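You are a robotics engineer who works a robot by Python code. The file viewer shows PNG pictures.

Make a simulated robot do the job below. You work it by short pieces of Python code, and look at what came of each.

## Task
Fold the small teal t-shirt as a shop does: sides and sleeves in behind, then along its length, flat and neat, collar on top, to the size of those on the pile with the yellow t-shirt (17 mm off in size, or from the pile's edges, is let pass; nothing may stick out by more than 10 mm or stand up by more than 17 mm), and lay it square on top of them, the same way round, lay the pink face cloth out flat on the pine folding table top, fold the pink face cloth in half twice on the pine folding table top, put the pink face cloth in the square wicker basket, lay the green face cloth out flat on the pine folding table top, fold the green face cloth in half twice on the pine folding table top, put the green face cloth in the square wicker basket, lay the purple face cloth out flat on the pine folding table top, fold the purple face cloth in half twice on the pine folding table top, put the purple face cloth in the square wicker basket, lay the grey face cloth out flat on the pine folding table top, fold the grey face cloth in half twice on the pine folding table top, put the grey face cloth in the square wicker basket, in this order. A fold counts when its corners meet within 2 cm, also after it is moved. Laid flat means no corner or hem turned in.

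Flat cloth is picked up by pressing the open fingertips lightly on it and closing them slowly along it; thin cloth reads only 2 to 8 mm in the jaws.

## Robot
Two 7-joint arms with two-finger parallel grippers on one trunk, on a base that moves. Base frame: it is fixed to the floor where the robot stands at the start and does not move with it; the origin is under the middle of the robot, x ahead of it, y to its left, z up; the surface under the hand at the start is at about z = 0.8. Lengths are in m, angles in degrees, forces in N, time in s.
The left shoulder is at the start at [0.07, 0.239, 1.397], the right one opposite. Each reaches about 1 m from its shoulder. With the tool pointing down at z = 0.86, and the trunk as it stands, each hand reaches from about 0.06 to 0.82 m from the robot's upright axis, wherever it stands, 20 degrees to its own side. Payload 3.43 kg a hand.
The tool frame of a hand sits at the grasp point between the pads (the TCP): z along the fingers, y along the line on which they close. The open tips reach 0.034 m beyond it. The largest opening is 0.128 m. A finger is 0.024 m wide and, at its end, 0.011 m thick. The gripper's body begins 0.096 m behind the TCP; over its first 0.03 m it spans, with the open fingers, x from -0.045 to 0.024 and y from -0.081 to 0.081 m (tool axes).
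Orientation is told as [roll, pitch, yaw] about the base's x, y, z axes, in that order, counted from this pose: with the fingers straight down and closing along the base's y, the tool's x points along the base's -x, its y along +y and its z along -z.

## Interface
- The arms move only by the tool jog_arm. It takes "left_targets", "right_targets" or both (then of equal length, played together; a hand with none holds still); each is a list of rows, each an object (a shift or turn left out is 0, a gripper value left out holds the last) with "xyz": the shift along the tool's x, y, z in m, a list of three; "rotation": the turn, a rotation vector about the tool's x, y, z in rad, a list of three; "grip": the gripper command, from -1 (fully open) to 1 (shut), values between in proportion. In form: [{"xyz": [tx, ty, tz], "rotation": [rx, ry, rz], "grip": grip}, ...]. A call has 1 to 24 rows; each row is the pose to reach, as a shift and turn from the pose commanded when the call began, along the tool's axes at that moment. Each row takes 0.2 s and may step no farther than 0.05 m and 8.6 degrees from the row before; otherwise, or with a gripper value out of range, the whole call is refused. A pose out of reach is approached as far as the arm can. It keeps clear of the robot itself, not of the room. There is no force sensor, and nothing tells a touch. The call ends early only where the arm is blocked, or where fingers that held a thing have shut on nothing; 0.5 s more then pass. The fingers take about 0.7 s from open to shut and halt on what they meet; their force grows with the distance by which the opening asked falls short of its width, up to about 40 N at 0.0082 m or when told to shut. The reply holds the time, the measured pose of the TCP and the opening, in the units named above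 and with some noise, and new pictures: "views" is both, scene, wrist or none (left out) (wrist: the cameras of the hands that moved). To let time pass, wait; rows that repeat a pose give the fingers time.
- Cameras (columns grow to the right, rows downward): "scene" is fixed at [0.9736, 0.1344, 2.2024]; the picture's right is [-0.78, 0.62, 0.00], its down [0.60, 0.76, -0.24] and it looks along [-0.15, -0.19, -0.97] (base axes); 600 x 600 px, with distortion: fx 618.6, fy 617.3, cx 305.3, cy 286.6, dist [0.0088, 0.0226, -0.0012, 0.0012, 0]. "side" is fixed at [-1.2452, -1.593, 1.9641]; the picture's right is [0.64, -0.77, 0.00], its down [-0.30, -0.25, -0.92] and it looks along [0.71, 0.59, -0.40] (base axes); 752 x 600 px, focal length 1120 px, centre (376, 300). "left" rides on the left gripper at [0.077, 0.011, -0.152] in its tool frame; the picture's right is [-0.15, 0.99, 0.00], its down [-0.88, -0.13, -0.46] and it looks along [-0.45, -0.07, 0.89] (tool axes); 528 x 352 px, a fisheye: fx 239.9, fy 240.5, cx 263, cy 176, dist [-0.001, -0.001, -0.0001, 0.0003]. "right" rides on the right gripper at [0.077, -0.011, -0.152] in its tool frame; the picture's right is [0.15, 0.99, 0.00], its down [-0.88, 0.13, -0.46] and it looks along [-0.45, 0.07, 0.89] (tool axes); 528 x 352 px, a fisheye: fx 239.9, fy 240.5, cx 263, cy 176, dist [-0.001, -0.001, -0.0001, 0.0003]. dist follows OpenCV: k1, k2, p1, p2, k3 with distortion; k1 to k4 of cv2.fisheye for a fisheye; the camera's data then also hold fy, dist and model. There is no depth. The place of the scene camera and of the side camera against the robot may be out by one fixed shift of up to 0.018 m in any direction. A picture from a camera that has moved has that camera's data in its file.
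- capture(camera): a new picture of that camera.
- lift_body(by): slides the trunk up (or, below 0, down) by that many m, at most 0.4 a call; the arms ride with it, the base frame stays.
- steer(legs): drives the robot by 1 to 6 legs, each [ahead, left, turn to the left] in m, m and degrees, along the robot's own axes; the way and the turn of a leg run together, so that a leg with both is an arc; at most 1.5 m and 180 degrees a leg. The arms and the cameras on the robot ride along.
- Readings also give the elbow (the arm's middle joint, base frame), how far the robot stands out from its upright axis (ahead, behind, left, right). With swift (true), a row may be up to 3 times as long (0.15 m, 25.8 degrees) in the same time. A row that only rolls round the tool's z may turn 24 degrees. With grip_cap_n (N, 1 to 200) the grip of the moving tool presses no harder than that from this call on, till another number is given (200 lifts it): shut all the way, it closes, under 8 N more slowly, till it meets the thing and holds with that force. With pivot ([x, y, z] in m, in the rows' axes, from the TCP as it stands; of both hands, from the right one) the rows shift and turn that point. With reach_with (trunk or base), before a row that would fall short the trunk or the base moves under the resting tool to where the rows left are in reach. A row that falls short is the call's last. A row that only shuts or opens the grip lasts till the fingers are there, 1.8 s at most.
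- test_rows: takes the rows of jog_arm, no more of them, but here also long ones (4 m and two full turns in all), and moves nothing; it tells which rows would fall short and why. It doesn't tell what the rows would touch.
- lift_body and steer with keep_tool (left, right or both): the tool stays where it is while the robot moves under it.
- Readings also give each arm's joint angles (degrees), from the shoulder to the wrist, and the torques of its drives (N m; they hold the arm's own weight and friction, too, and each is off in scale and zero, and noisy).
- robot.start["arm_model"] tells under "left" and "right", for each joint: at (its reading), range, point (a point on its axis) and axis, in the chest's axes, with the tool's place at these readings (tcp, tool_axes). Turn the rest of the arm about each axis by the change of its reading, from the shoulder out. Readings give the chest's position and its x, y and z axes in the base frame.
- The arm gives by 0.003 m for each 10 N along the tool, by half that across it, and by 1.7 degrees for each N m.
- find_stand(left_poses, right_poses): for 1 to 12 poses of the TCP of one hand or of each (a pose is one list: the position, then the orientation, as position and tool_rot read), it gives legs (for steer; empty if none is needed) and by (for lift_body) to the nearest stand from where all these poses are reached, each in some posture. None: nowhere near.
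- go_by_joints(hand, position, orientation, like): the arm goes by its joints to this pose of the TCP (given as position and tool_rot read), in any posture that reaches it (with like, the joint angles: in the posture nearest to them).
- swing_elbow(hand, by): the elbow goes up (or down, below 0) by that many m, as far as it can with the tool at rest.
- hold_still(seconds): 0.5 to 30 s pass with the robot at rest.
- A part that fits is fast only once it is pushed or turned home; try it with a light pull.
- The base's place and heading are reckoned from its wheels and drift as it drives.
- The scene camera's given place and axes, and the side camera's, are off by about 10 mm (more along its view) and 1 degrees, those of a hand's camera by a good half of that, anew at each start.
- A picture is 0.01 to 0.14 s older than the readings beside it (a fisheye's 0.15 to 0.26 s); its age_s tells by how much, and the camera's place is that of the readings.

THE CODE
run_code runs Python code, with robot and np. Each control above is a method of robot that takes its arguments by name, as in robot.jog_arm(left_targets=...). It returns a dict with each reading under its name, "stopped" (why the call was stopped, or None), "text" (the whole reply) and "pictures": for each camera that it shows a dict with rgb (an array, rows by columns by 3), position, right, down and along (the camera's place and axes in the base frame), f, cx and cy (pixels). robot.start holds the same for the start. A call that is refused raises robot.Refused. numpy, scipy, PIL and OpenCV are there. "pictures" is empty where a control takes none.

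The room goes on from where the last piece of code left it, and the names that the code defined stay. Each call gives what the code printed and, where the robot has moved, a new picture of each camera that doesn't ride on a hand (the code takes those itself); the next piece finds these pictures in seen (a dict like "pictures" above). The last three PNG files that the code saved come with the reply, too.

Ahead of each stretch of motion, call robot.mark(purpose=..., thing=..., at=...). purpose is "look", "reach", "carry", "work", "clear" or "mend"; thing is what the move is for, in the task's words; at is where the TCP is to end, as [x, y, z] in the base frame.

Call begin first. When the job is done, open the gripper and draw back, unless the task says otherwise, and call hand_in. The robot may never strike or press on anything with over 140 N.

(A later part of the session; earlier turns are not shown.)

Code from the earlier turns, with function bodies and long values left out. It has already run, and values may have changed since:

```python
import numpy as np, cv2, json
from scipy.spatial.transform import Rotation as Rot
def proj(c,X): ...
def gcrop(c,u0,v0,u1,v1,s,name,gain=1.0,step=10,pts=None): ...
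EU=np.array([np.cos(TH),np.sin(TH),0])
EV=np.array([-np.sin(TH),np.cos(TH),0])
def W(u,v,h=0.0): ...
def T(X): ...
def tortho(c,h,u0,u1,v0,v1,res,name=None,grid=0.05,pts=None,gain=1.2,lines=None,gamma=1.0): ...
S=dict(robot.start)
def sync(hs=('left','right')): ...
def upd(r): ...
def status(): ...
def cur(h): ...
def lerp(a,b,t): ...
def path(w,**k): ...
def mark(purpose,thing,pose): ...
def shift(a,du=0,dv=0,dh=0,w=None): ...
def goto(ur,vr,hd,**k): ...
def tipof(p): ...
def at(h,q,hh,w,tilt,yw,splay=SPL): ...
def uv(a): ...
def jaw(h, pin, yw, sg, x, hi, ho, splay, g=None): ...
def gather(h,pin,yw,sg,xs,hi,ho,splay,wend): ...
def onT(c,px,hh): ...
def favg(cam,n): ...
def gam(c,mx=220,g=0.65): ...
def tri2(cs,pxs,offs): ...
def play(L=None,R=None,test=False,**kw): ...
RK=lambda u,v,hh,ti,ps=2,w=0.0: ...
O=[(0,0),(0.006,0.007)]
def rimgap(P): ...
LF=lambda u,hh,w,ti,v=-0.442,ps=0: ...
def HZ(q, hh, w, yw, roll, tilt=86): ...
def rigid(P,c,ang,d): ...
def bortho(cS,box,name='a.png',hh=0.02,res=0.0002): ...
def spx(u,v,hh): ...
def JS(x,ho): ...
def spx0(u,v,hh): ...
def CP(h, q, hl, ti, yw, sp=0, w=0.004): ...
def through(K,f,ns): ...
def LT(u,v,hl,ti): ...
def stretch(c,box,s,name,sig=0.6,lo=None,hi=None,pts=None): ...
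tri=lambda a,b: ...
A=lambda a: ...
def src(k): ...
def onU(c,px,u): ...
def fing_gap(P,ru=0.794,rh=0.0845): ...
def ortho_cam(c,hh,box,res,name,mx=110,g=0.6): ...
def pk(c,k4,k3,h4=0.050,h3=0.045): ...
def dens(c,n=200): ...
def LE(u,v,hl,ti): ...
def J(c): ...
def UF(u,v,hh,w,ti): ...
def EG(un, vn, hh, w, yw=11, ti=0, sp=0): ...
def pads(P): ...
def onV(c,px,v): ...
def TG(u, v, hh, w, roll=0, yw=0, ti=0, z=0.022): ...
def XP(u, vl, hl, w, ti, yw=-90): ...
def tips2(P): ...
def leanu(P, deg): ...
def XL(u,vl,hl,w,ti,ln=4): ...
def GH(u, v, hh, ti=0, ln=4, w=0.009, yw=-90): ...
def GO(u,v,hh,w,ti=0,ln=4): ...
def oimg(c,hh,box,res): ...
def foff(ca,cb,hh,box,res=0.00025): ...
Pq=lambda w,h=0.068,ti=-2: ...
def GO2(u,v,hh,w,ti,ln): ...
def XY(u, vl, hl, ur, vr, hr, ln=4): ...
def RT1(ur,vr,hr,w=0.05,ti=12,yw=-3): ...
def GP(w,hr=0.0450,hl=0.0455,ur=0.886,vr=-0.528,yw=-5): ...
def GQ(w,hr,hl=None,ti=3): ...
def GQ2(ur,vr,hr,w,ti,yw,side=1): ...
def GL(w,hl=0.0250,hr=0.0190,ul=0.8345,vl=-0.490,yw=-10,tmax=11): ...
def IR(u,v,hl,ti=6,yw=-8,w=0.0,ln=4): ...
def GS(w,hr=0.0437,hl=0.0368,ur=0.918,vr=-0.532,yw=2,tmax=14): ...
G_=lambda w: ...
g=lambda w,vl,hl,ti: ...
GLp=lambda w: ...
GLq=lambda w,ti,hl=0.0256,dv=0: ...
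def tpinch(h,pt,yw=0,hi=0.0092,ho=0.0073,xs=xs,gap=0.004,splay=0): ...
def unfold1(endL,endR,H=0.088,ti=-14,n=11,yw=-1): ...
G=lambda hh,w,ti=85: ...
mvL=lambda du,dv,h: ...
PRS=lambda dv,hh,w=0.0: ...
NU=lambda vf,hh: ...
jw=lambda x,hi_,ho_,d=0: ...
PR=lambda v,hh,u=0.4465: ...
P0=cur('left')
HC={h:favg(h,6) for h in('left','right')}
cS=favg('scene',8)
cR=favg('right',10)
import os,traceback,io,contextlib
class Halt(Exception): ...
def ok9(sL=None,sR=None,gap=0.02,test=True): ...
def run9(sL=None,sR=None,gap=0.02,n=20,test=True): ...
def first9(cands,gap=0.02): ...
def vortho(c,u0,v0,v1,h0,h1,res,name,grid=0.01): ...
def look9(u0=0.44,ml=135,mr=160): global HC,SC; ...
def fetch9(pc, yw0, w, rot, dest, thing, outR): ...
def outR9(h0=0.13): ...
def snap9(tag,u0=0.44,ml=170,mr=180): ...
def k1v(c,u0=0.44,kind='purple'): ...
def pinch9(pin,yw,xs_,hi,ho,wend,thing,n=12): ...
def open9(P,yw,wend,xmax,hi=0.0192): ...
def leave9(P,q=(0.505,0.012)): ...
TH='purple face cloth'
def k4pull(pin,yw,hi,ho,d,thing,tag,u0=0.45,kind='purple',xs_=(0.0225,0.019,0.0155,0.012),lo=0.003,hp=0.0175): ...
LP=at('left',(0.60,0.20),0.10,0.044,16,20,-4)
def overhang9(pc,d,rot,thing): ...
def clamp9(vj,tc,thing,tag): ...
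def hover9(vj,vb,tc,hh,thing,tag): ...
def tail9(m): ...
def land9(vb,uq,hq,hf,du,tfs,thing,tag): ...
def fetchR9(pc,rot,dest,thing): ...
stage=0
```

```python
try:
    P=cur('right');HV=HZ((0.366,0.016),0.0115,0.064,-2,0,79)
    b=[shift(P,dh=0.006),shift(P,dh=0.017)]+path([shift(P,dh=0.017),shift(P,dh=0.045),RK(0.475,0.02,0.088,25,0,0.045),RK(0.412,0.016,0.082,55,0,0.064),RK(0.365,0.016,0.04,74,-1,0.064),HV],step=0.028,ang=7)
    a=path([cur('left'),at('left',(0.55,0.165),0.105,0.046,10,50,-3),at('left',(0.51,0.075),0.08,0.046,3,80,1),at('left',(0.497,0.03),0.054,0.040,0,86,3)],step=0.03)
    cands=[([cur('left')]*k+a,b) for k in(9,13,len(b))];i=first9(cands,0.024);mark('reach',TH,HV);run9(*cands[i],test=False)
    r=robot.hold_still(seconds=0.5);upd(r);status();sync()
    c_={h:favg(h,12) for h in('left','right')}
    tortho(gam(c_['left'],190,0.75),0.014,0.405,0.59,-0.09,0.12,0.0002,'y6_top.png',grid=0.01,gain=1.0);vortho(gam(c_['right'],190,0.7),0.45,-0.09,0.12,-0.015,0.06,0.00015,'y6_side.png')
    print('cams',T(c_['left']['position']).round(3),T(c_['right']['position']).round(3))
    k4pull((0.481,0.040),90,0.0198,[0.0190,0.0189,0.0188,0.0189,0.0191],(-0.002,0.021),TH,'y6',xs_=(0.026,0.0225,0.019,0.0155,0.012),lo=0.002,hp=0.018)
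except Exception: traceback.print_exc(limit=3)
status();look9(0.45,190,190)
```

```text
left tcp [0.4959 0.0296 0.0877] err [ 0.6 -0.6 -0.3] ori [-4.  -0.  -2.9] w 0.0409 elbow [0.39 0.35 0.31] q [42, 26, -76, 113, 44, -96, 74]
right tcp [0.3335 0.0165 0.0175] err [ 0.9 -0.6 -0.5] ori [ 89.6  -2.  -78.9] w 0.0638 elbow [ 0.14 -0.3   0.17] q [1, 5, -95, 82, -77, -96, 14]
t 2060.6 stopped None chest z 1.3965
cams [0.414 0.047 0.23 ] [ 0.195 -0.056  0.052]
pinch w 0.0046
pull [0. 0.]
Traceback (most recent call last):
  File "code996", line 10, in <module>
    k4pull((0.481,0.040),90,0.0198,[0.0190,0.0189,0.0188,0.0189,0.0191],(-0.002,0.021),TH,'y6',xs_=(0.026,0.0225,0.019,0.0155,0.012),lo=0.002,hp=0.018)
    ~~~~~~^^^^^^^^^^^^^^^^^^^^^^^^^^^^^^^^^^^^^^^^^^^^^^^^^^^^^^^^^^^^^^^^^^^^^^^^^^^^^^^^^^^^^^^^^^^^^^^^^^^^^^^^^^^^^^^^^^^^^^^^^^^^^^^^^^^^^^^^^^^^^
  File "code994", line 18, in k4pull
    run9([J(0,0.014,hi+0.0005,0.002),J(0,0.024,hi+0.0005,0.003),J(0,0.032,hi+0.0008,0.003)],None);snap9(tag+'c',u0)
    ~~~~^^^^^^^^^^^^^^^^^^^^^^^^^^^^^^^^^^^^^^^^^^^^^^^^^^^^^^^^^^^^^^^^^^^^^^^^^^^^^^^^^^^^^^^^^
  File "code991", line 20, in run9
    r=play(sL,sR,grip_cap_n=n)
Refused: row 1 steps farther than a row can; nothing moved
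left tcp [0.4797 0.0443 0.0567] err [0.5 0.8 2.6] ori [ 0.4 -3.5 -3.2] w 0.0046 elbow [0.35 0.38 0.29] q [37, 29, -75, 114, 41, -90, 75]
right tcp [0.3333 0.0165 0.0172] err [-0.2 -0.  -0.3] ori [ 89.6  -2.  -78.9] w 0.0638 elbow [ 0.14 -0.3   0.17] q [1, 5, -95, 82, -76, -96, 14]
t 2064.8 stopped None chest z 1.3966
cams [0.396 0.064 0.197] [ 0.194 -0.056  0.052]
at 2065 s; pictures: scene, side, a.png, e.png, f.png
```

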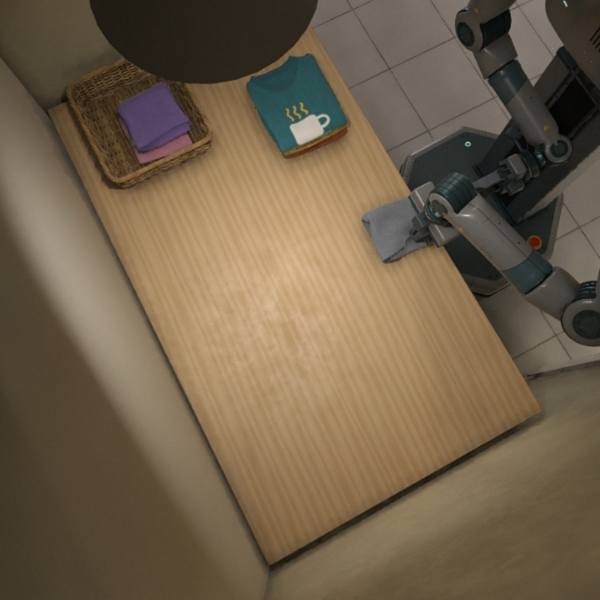

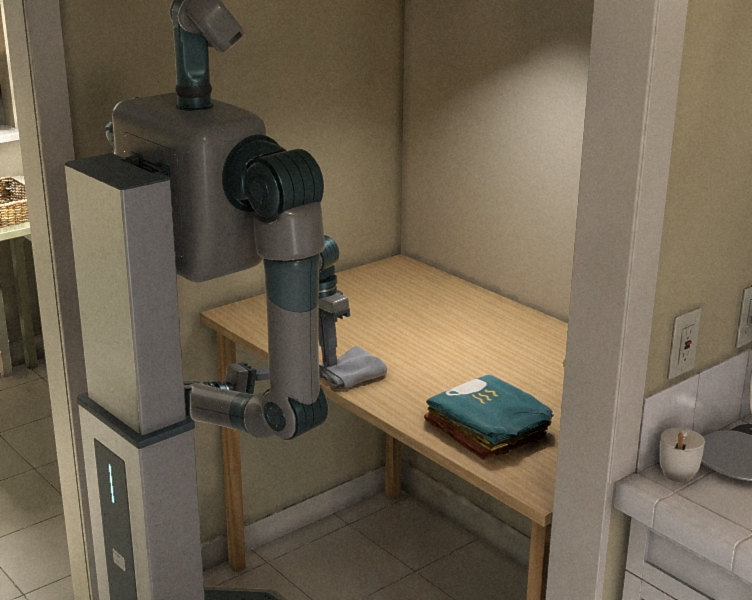

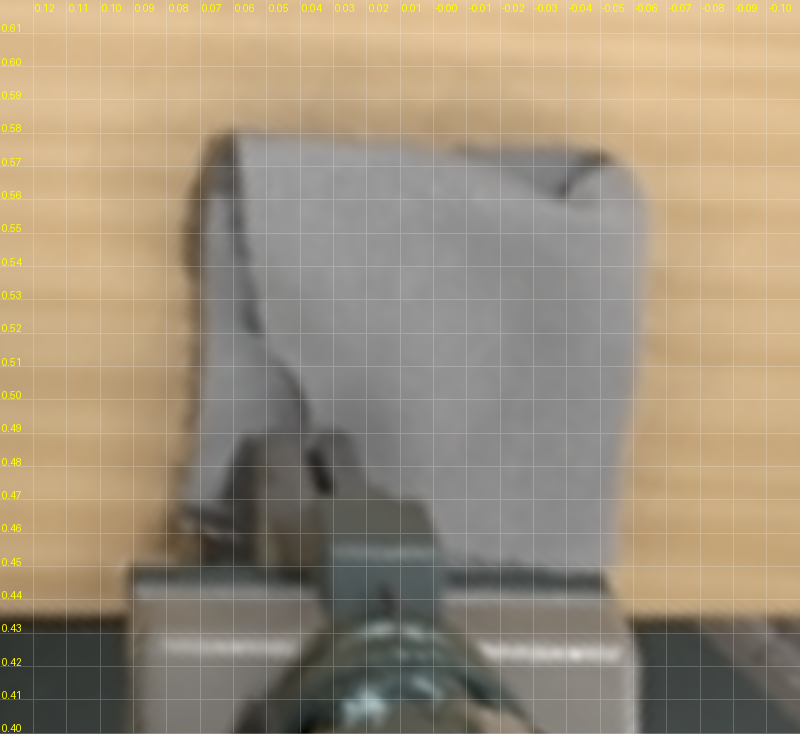

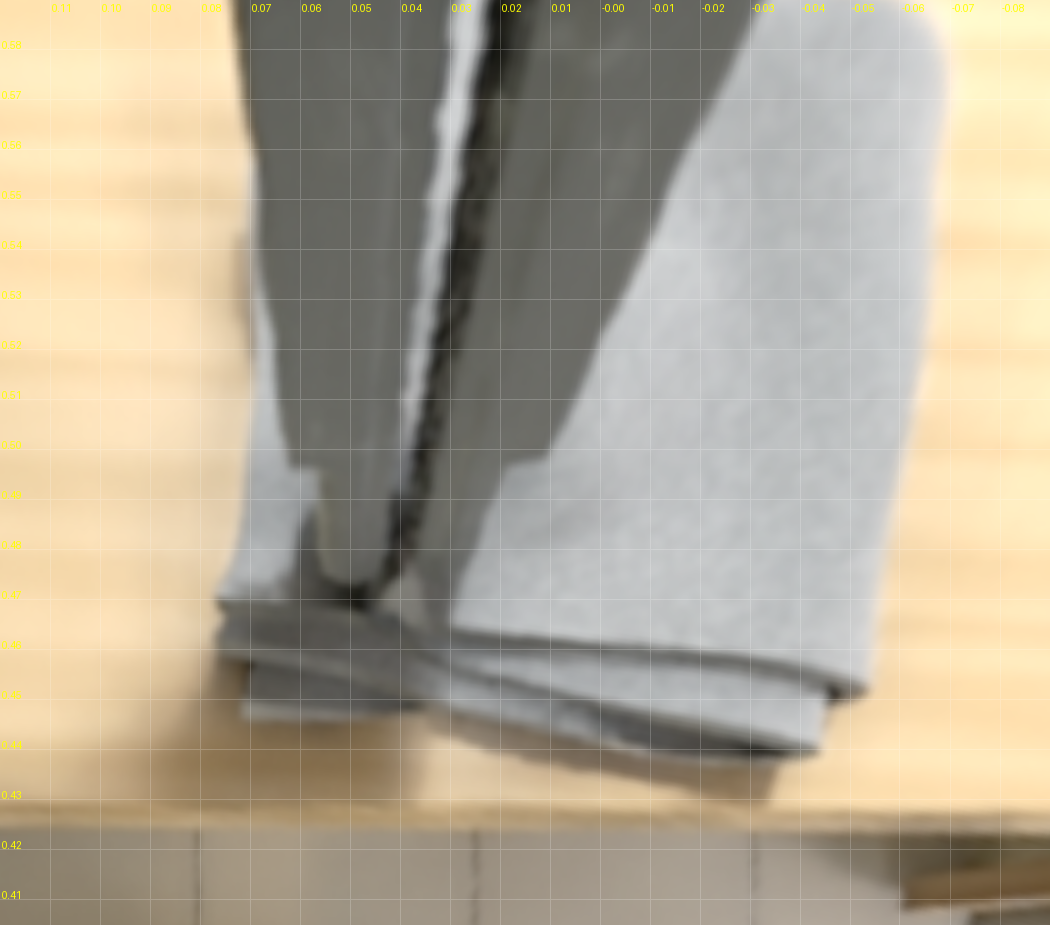

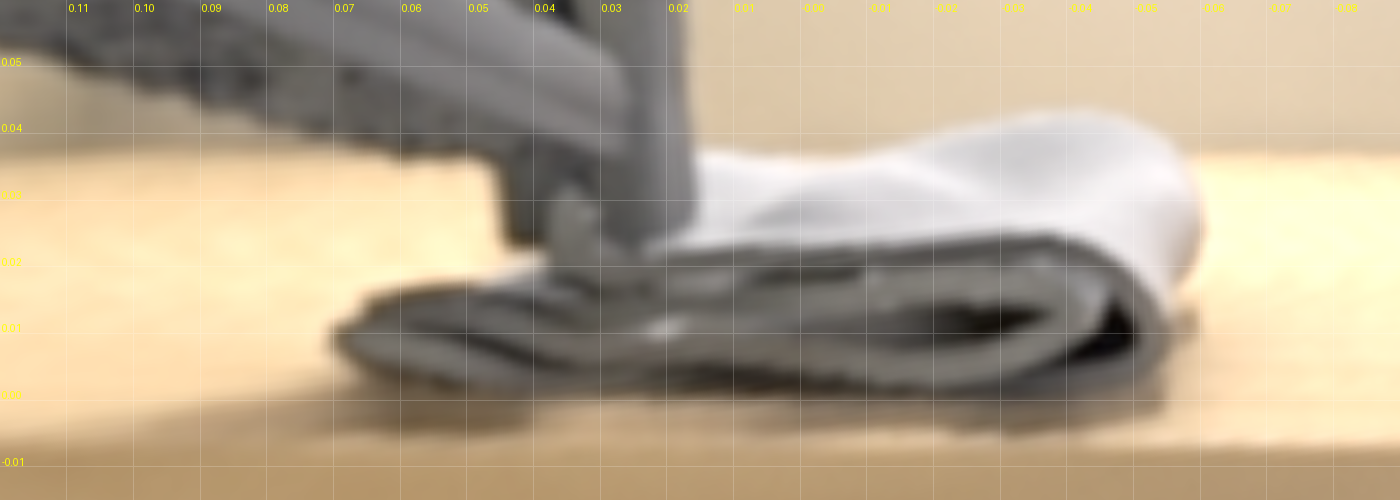

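View /workdir/runs/start0/y6_top.png

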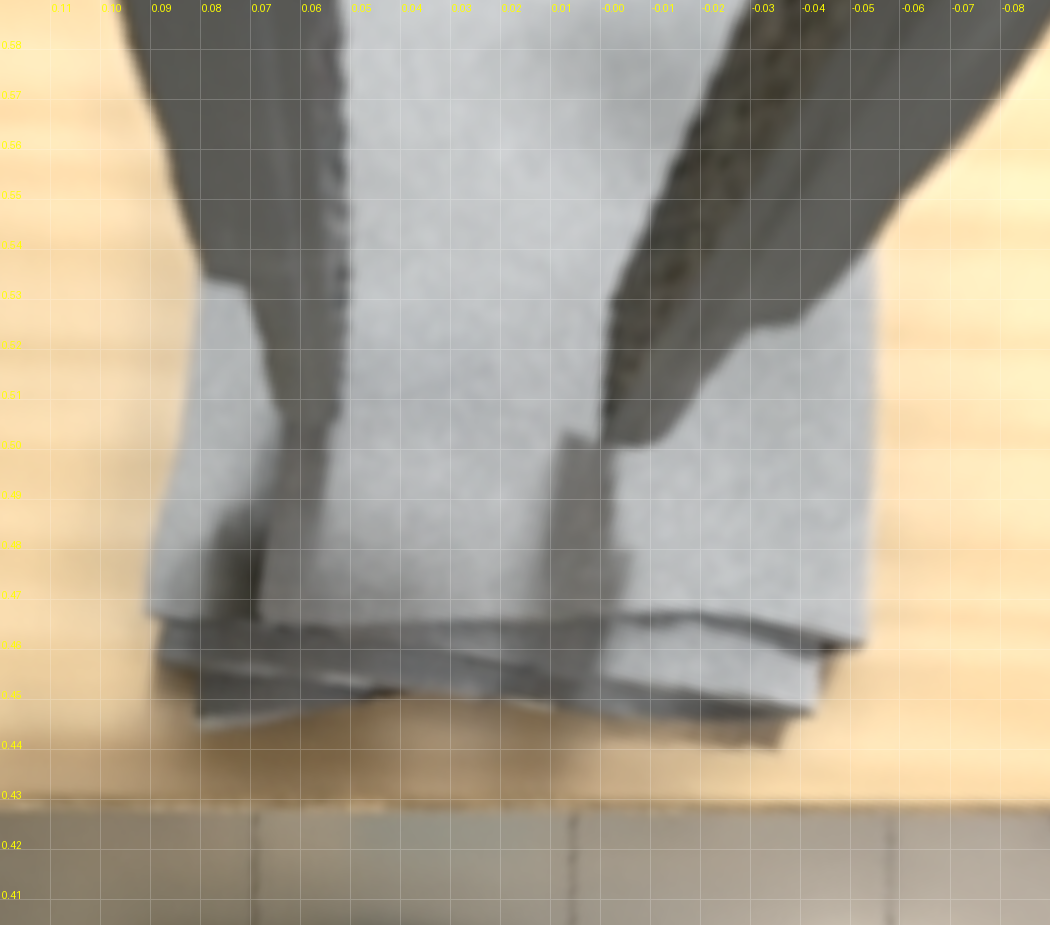

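View /workdir/runs/start0/y6_side.png

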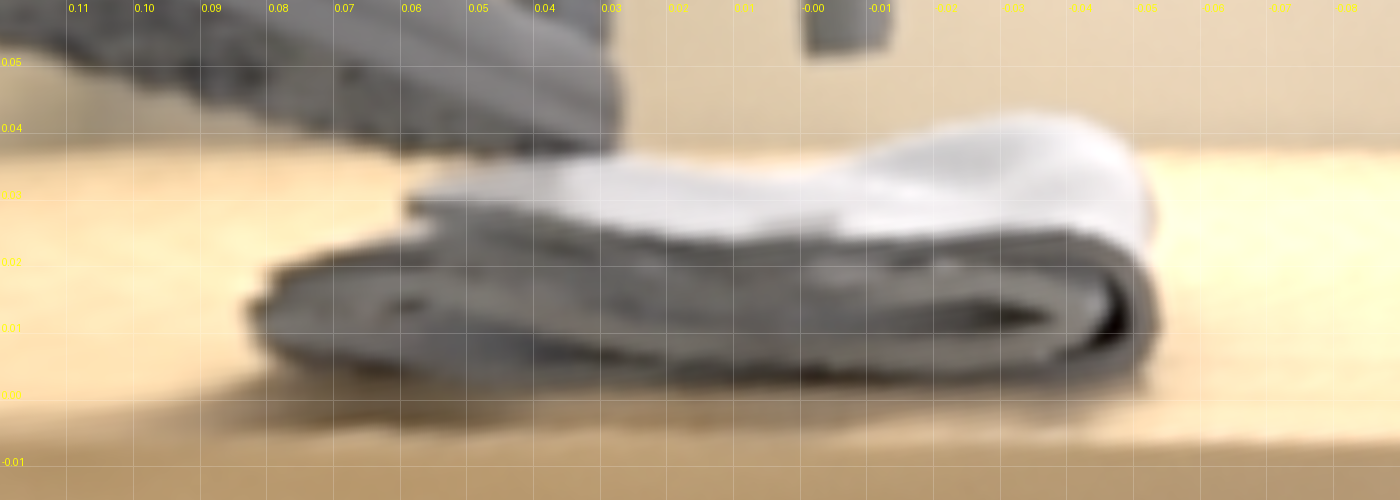

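View /workdir/runs/start0/y6a_side.png

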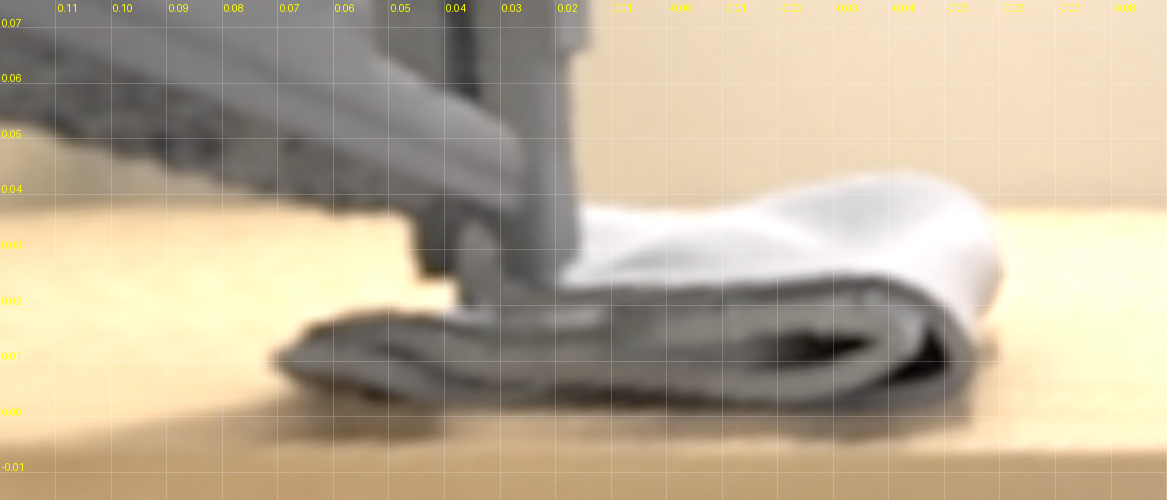

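View /workdir/runs/start0/y6a_top.png

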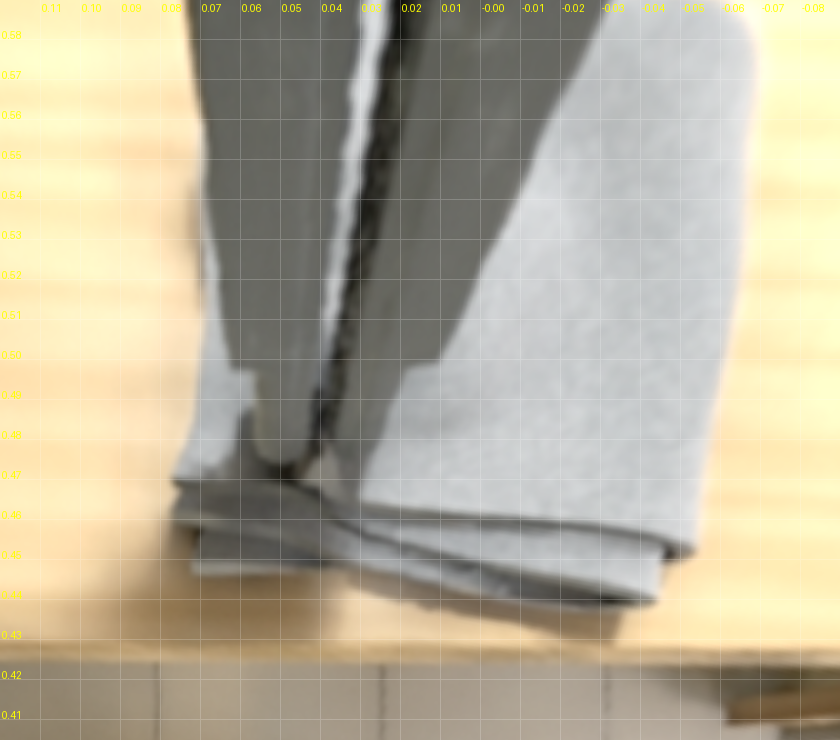

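```python
def dens9(sL,sR):
    seq={h:list(s) for h,s in(('left',sL),('right',sR)) if s};n=max(len(s) for s in seq.values())
    seq={h:[cur(h)]+s+[s[-1]]*(n-len(s)) for h,s in seq.items()};out={h:[] for h in seq}
    for i in range(n):
        k=max(max(int(np.ceil(np.degrees(Rot.from_matrix(s[i][1].T@s[i+1][1]).magnitude())/8.2)),int(np.ceil(np.linalg.norm(s[i][0]-s[i+1][0])/0.047)),1) for s in seq.values())
        for h,s in seq.items(): out[h]+=[lerp(s[i],s[i+1],(j+1)/k) for j in range(k-1)]+[s[i+1]]
    return out.get('left'),out.get('right')
def run9(sL=None,sR=None,gap=0.02,n=20,test=True):
    sL,sR=dens9(sL,sR);why=ok9(sL,sR,gap,test)
    if why: raise Halt(why)
    r=play(sL,sR,grip_cap_n=n)
    if r['bad']: raise Halt('stopped')
    return r
try:
    P0=cur('left');h0=tipof(P0)[2];d9=np.array([-0.005,0.018]);mv=lambda f,hh:shift(P0,*(d9*f),hh-h0)
    mark('mend',TH,mv(1,0.027));run9([mv(0,0.026),mv(0.05,0.033),mv(0.15,0.039)],None);snap9('y7a',0.455,190,190)
    run9([mv(0.4,0.041),mv(0.7,0.040),mv(0.92,0.036),mv(1,0.031),mv(1,0.027)],None);print('w',S['left_width']);snap9('y7b',0.455,190,190)
    P1=cur('left');pn9=np.array(tips2((P1[0],P1[1],0.003))[1][:2]);J9=lambda x,hh,dh:jaw('left',pn9,90,1,x,hh,hh+dh,3)
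    run9([J9(0.014,0.0262,0.0008),J9(0.024,0.025,0.003),J9(0.034,0.0245,0.005),J9(0.042,0.0245,0.006)],None);snap9('y7c',0.455,190,190)
    P=cur('left');up9=[shift(P,dh=0.005),shift(P,dh=0.014)];VW=at('left',(0.50,0.016),0.056,0.046,0,86,3);obl=None
    for yw_,sp_ in((20,40),(32,38),(20,28),(35,25),(25,10)):
        OB=at('left',(0.505,0.095),0.05,0.06,0,yw_,sp_)
        a=up9+path([up9[-1],shift(P,0.004,0.004,0.034),at('left',(0.50,0.085),0.066,0.055,0,(yw_+90)/2,sp_/2),OB],step=0.025,ang=7.5)
        b=path([OB,at('left',(0.50,0.065),0.07,0.05,0,(yw_+86)/2,sp_/2),VW],step=0.025,ang=7.5)
        why=ok9(a+b,None,0.03)
        if not why: obl=(a,b);break
        print(yw_,sp_,why)
    if obl:
        mark('look',TH,OB);run9(obl[0],None,test=False);r=robot.hold_still(seconds=0.5);upd(r)
        try:
            cO=favg('left',20);q_=proj(cO,W(0.51,0.075,0.014)[None])[0].round().astype(int);print('oblique cam',T(cO['position']).round(4),q_)
            gcrop(gam(cO,170,0.6),max(0,q_[0]-100),max(0,q_[1]-50),min(528,q_[0]+100),min(352,q_[1]+50),7,'y7_obl.png',1.0,10)
            tortho(gam(cO,170,0.6),0.014,0.42,0.60,0.01,0.13,0.00017,'y7_oblo.png',grid=0.01,gain=1.0)
        except Exception: traceback.print_exc(limit=2)
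        mark('reach',TH,VW);run9(obl[1],None)
    else:
        mark('clear',TH,VW);run9(leave9(P),None)
    r=robot.hold_still(seconds=0.5);upd(r)
except Exception: traceback.print_exc(limit=3)
status();look9(0.455,190,190)
```

```text
w 0.0035
20 40 left elbow 0.526
32 38 left elbow 0.523
20 28 left elbow 0.506
35 25 left elbow 0.495
oblique cam [0.4706 0.1969 0.2134] [261 155]
left tcp [0.4983 0.0155 0.0902] err [ 0.  -0.7  0.2] ori [-4.  -0.4 -3.1] w 0.0461 elbow [0.39 0.34 0.3 ] q [42, 24, -76, 112, 44, -97, 74]
right tcp [0.3336 0.0162 0.0169] err [ 0.1 -0.3 -0.6] ori [ 89.6  -2.  -78.8] w 0.0638 elbow [ 0.14 -0.3   0.17] q [1, 5, -95, 82, -77, -96, 14]
t 2076.0 stopped None chest z 1.3965
cams [0.415 0.034 0.232] [ 0.195 -0.056  0.051]
at 2076 s; pictures: scene, side, a.png, e.png, f.png
```

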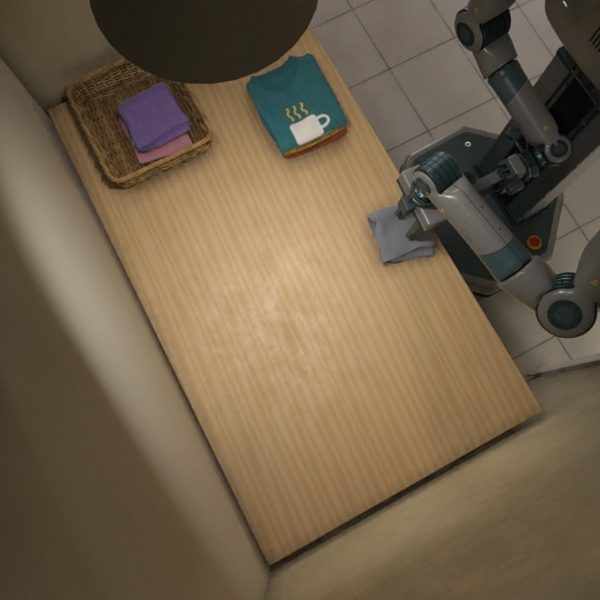

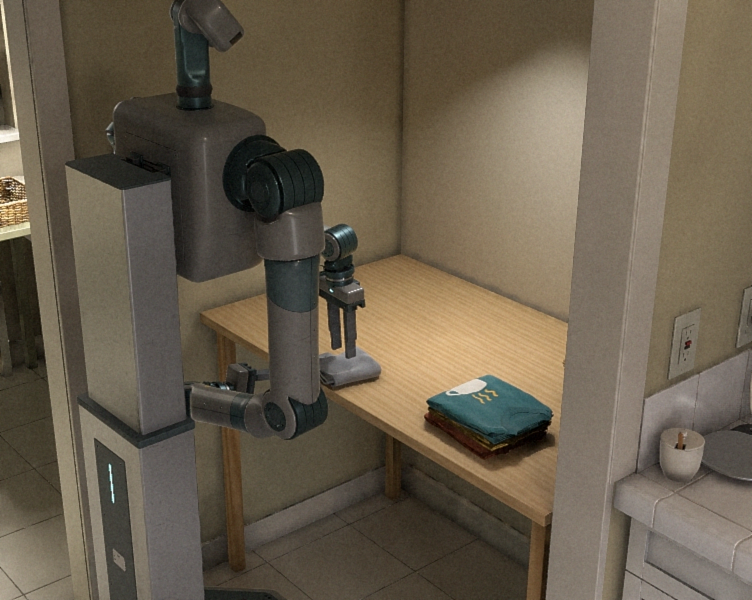

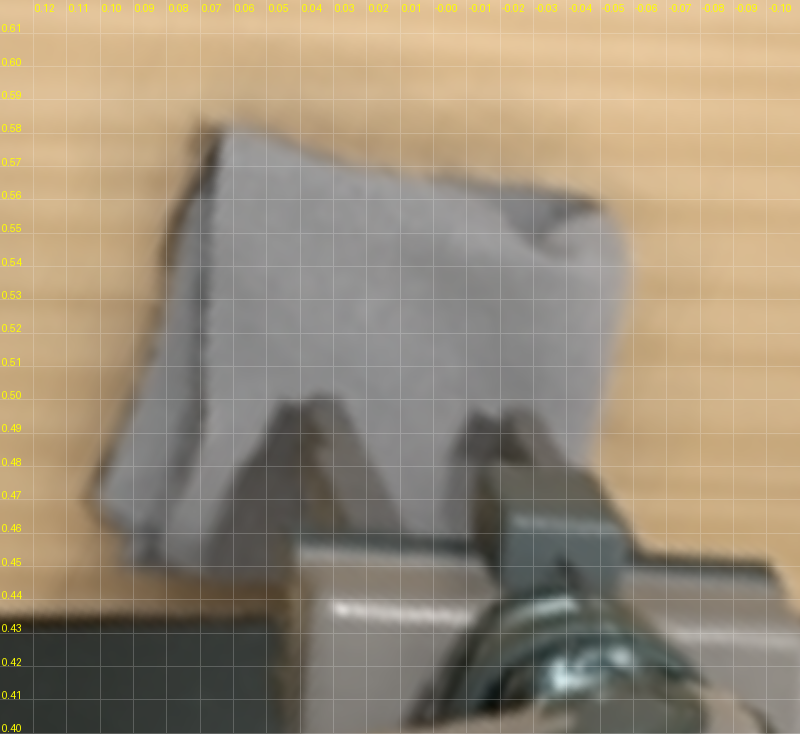

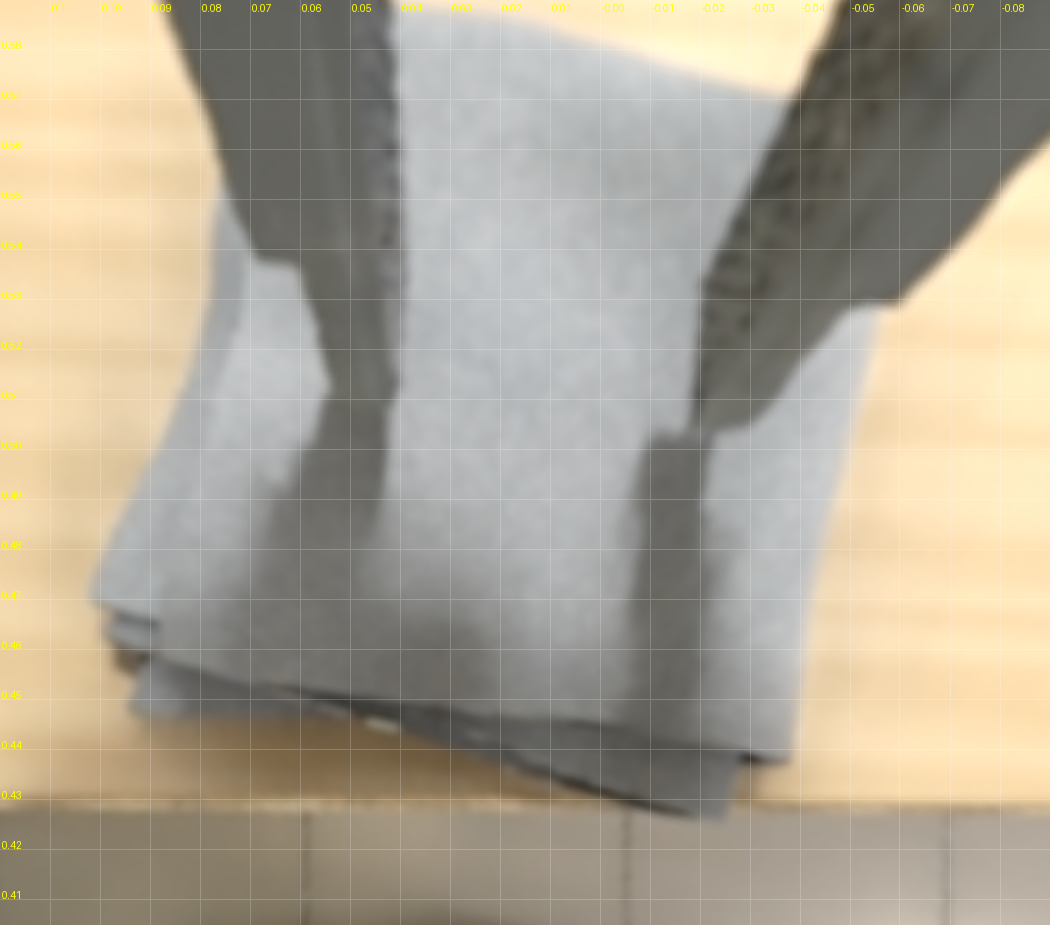

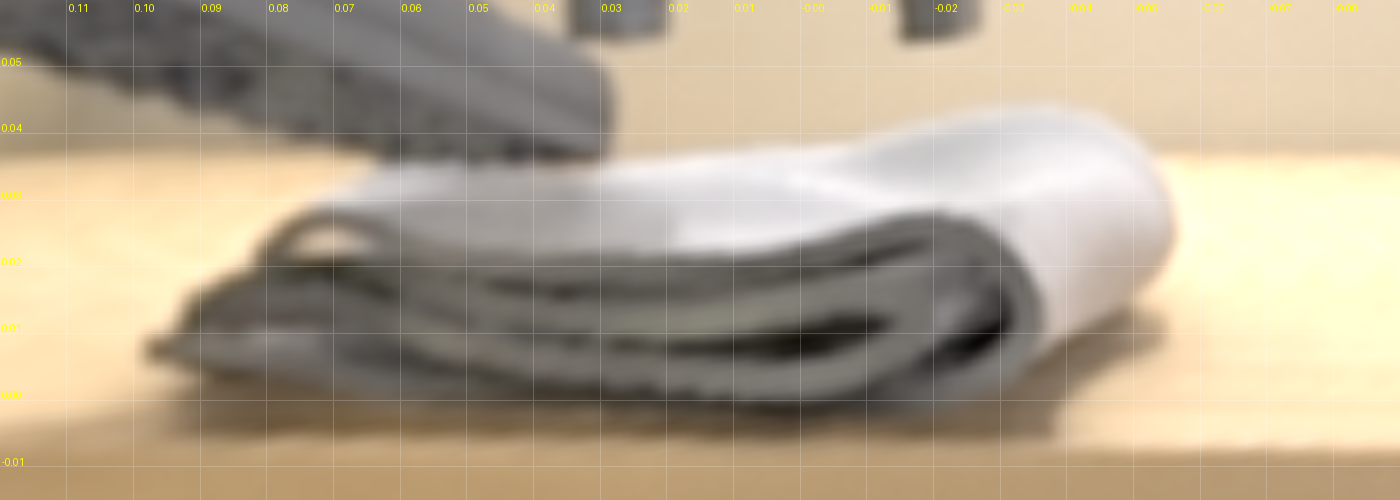

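View /workdir/runs/start0/y7_obl.png

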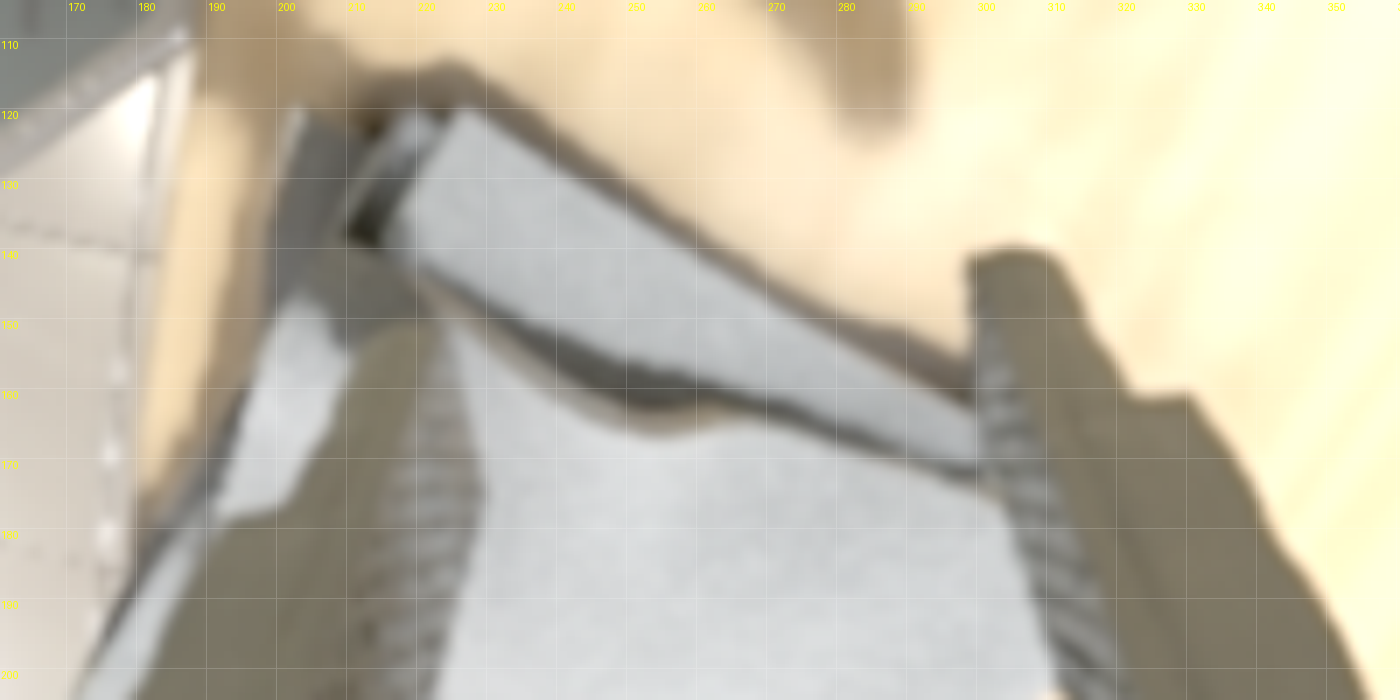

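View /workdir/runs/start0/y7_oblo.png

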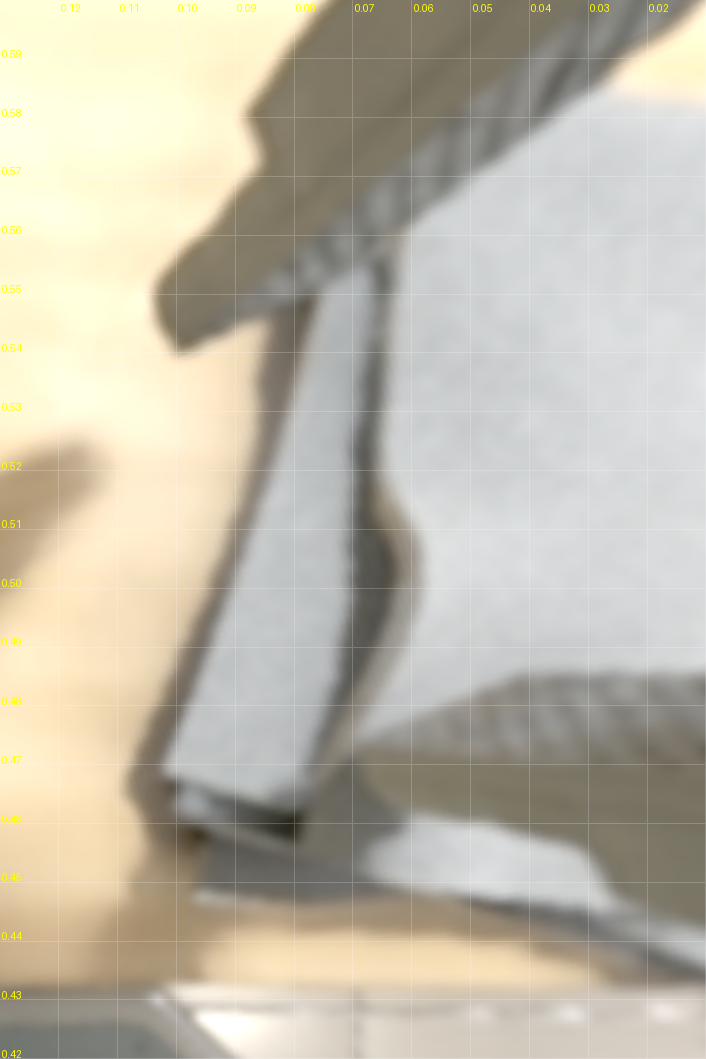

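View /workdir/runs/start0/y7a_side.png

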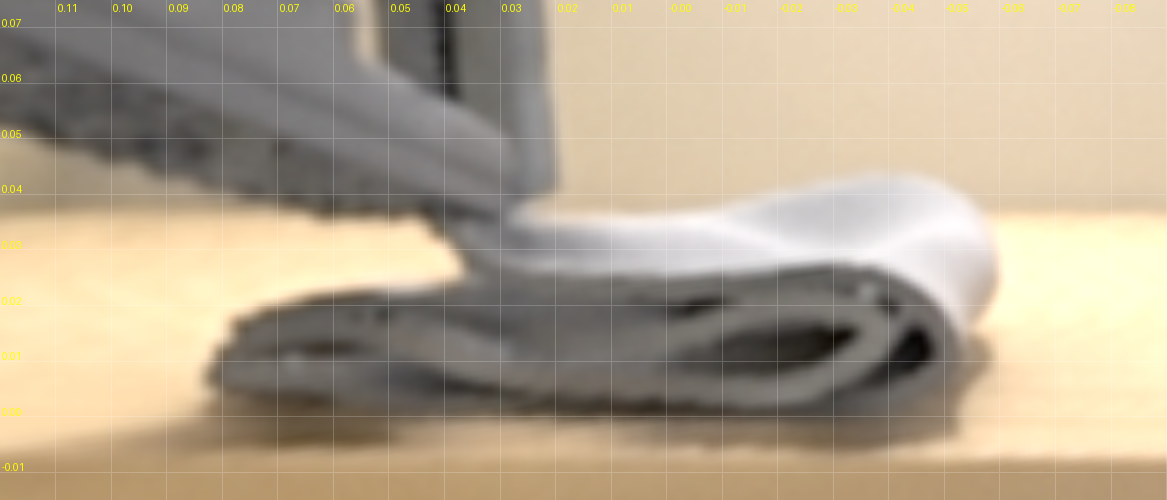

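View /workdir/runs/start0/y7c_top.png

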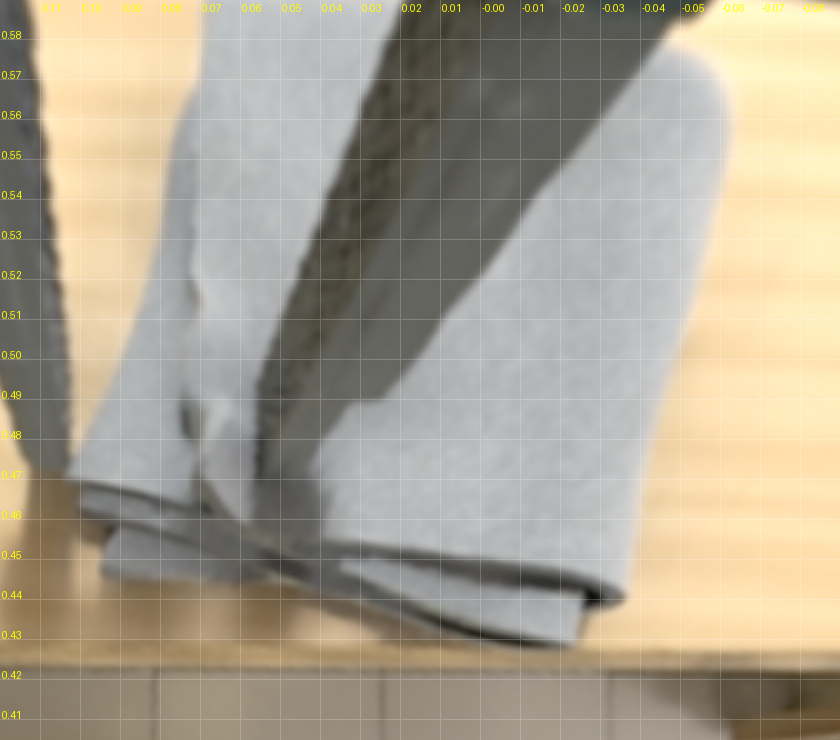

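```python
HV=HZ((0.366,0.016),0.0115,0.064,-2,0,79);pinned=False
try:
    yw9=76;pin9=np.array([0.4816,0.0605]);xs9=np.array([0.025,0.0215,0.0185,0.0152,0.012]);hi9=0.0245;ho9=np.array([0.0246,0.0246,0.0246,0.0246,0.0246])
    st9,_=gather('left',pin9,yw9,1,xs9,hi9,ho9,3,0.003)
    HD=lambda u,hh,w=0.03:LF(u,hh,w,72,-0.001,-10)
    bR=path([cur('right'),LF(0.375,0.018,0.05,76,0.009,-5),HD(0.405,0.041,0.036),HD(0.4392,0.041)],step=0.018,ang=6)+[HD(0.4396,0.034),HD(0.440,0.027),HD(0.4404,0.0225),HD(0.4404,0.0212)]
    aL=path([cur('left'),shift(st9,dh=0.028)],step=0.015)
    why=ok9(aL,bR,0.018);print('pin path',why)
    if not why:
        mark('mend',TH,bR[-1]);run9(aL,bR,0.018,test=False);pinned=True;status();snap9('y8p',0.455,190,190)
    def pinchB(hi,ho):
        st,rows=gather('left',pin9,yw9,1,xs9,hi,ho,3,0.003)
        a=path([cur('left'),shift(st,dh=0.018),shift(st,dh=0.007)],step=0.012)+[shift(st,dh=0.002),st]+rows+[rows[-1]]*2+[shift(rows[-1],dh=0.006)]
        mark('mend',TH,rows[-1]);run9(a,None,0.012);print('pinch w',S['left_width']);return rows[-1],S['left_width']
    P0,w=pinchB(hi9,ho9);snap9('y8a',0.455,190,190)
    if w<0.0016:
        run9([jaw('left',pin9,yw9,1,x,hi9+dh,hi9+dh,3) for x,dh in((0.012,0.009),(0.018,0.014),(0.025,0.02))],None,0.012)
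        P0,w=pinchB(hi9-0.001,ho9-0.0028);snap9('y8a2',0.455,190,190)
    d9=np.array([0.0061,0.0119]) if 0.0016<=w<=0.0062 else np.zeros(2);print('pull',d9)
    P1=shift(P0,*d9,0.0005)
    run9([shift(P0,*(d9*f),dh) for f,dh in((0.05,0.010),(0.3,0.014),(0.6,0.014),(0.85,0.011),(1,0.006))]+[P1],None,0.012);print('w',S['left_width']);snap9('y8b',0.455,190,190)
    pn9=np.array(tips2((P1[0],P1[1],0.003))[1][:2]);J9=lambda s,x,hh,dh,t=0.0:jaw('left',pn9+uv(yw9)*s+uv(yw9-90)*t,yw9,1,x,hh,hh+dh,3)
    run9([J9(0,0.014,0.025,0.001),J9(0,0.024,0.0248,0.003),J9(0,0.034,0.0248,0.004)],None,0.012);snap9('y8c',0.455,190,190)
    run9([J9(s,0.034,hh,0.003,t) for s,hh,t in((0.001,0.029,0),(0.0055,0.031,-0.004),(0.0115,0.030,-0.008),(0.0175,0.027,-0.011),(0.0205,0.0245,-0.012),(0.021,0.0218,-0.012),(0.021,0.0218,-0.012))],None,0.012);snap9('y8d',0.455,190,190)
except Exception: traceback.print_exc(limit=3)
try:
    P=cur('left');aL=[shift(P,dh=0.005),shift(P,dh=0.014),shift(P,0.002,-0.002,0.026)];VW=at('left',(0.50,0.02),0.056,0.046,0,86,3)
    if S['left_width']>0.012:
        mark('clear',TH,VW);bR=None
        if pinned:
            bR=[cur('right')]*2+[HD(0.440,0.027),HD(0.439,0.036)]+path([HD(0.439,0.036),HD(0.43,0.043),HD(0.40,0.041,0.04),LF(0.372,0.018,0.055,76,0.009,-5),HV],step=0.018,ang=6)
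            aL+=[aL[-1]]*2
        run9(aL+path([aL[-1],VW],step=0.016),bR,0.012);r=robot.hold_still(seconds=0.8);upd(r)
except Exception: traceback.print_exc(limit=3)
status();look9(0.455,190,190)
```

```text
pin path 
left tcp [0.4828 0.0724 0.0868] err [-0.1 -0.5  0.3] ori [-13.9  -0.8  -3.2] w 0.0252 elbow [0.37 0.4  0.32] q [42, 33, -78, 118, 45, -93, 64]
right tcp [0.4134 0.0037 0.0463] err [ 0.3 -0.1  0.3] ori [ 86.8  -9.6 -71.6] w 0.0304 elbow [ 0.16 -0.29  0.17] q [4, 5, -84, 91, -67, -95, 5]
t 2078.5 stopped None chest z 1.3961
pinch w 0.0029
pull [0.0061 0.0119]
w 0.0029
left tcp [0.4987 0.0199 0.0904] err [ 0.5 -0.2  0.4] ori [-3.9 -0.3 -2.9] w 0.0447 elbow [0.39 0.34 0.3 ] q [42, 24, -76, 113, 44, -97, 74]
right tcp [0.3327 0.0166 0.0177] err [ 0.1 -0.6 -0.3] ori [ 89.7  -1.9 -79.1] w 0.065 elbow [ 0.13 -0.3   0.17] q [0, 5, -94, 82, -78, -95, 14]
t 2089.7 stopped None chest z 1.3963
cams [0.416 0.038 0.233] [ 0.194 -0.056  0.052]
at 2090 s; pictures: scene, side, a.png, e.png, f.png
```

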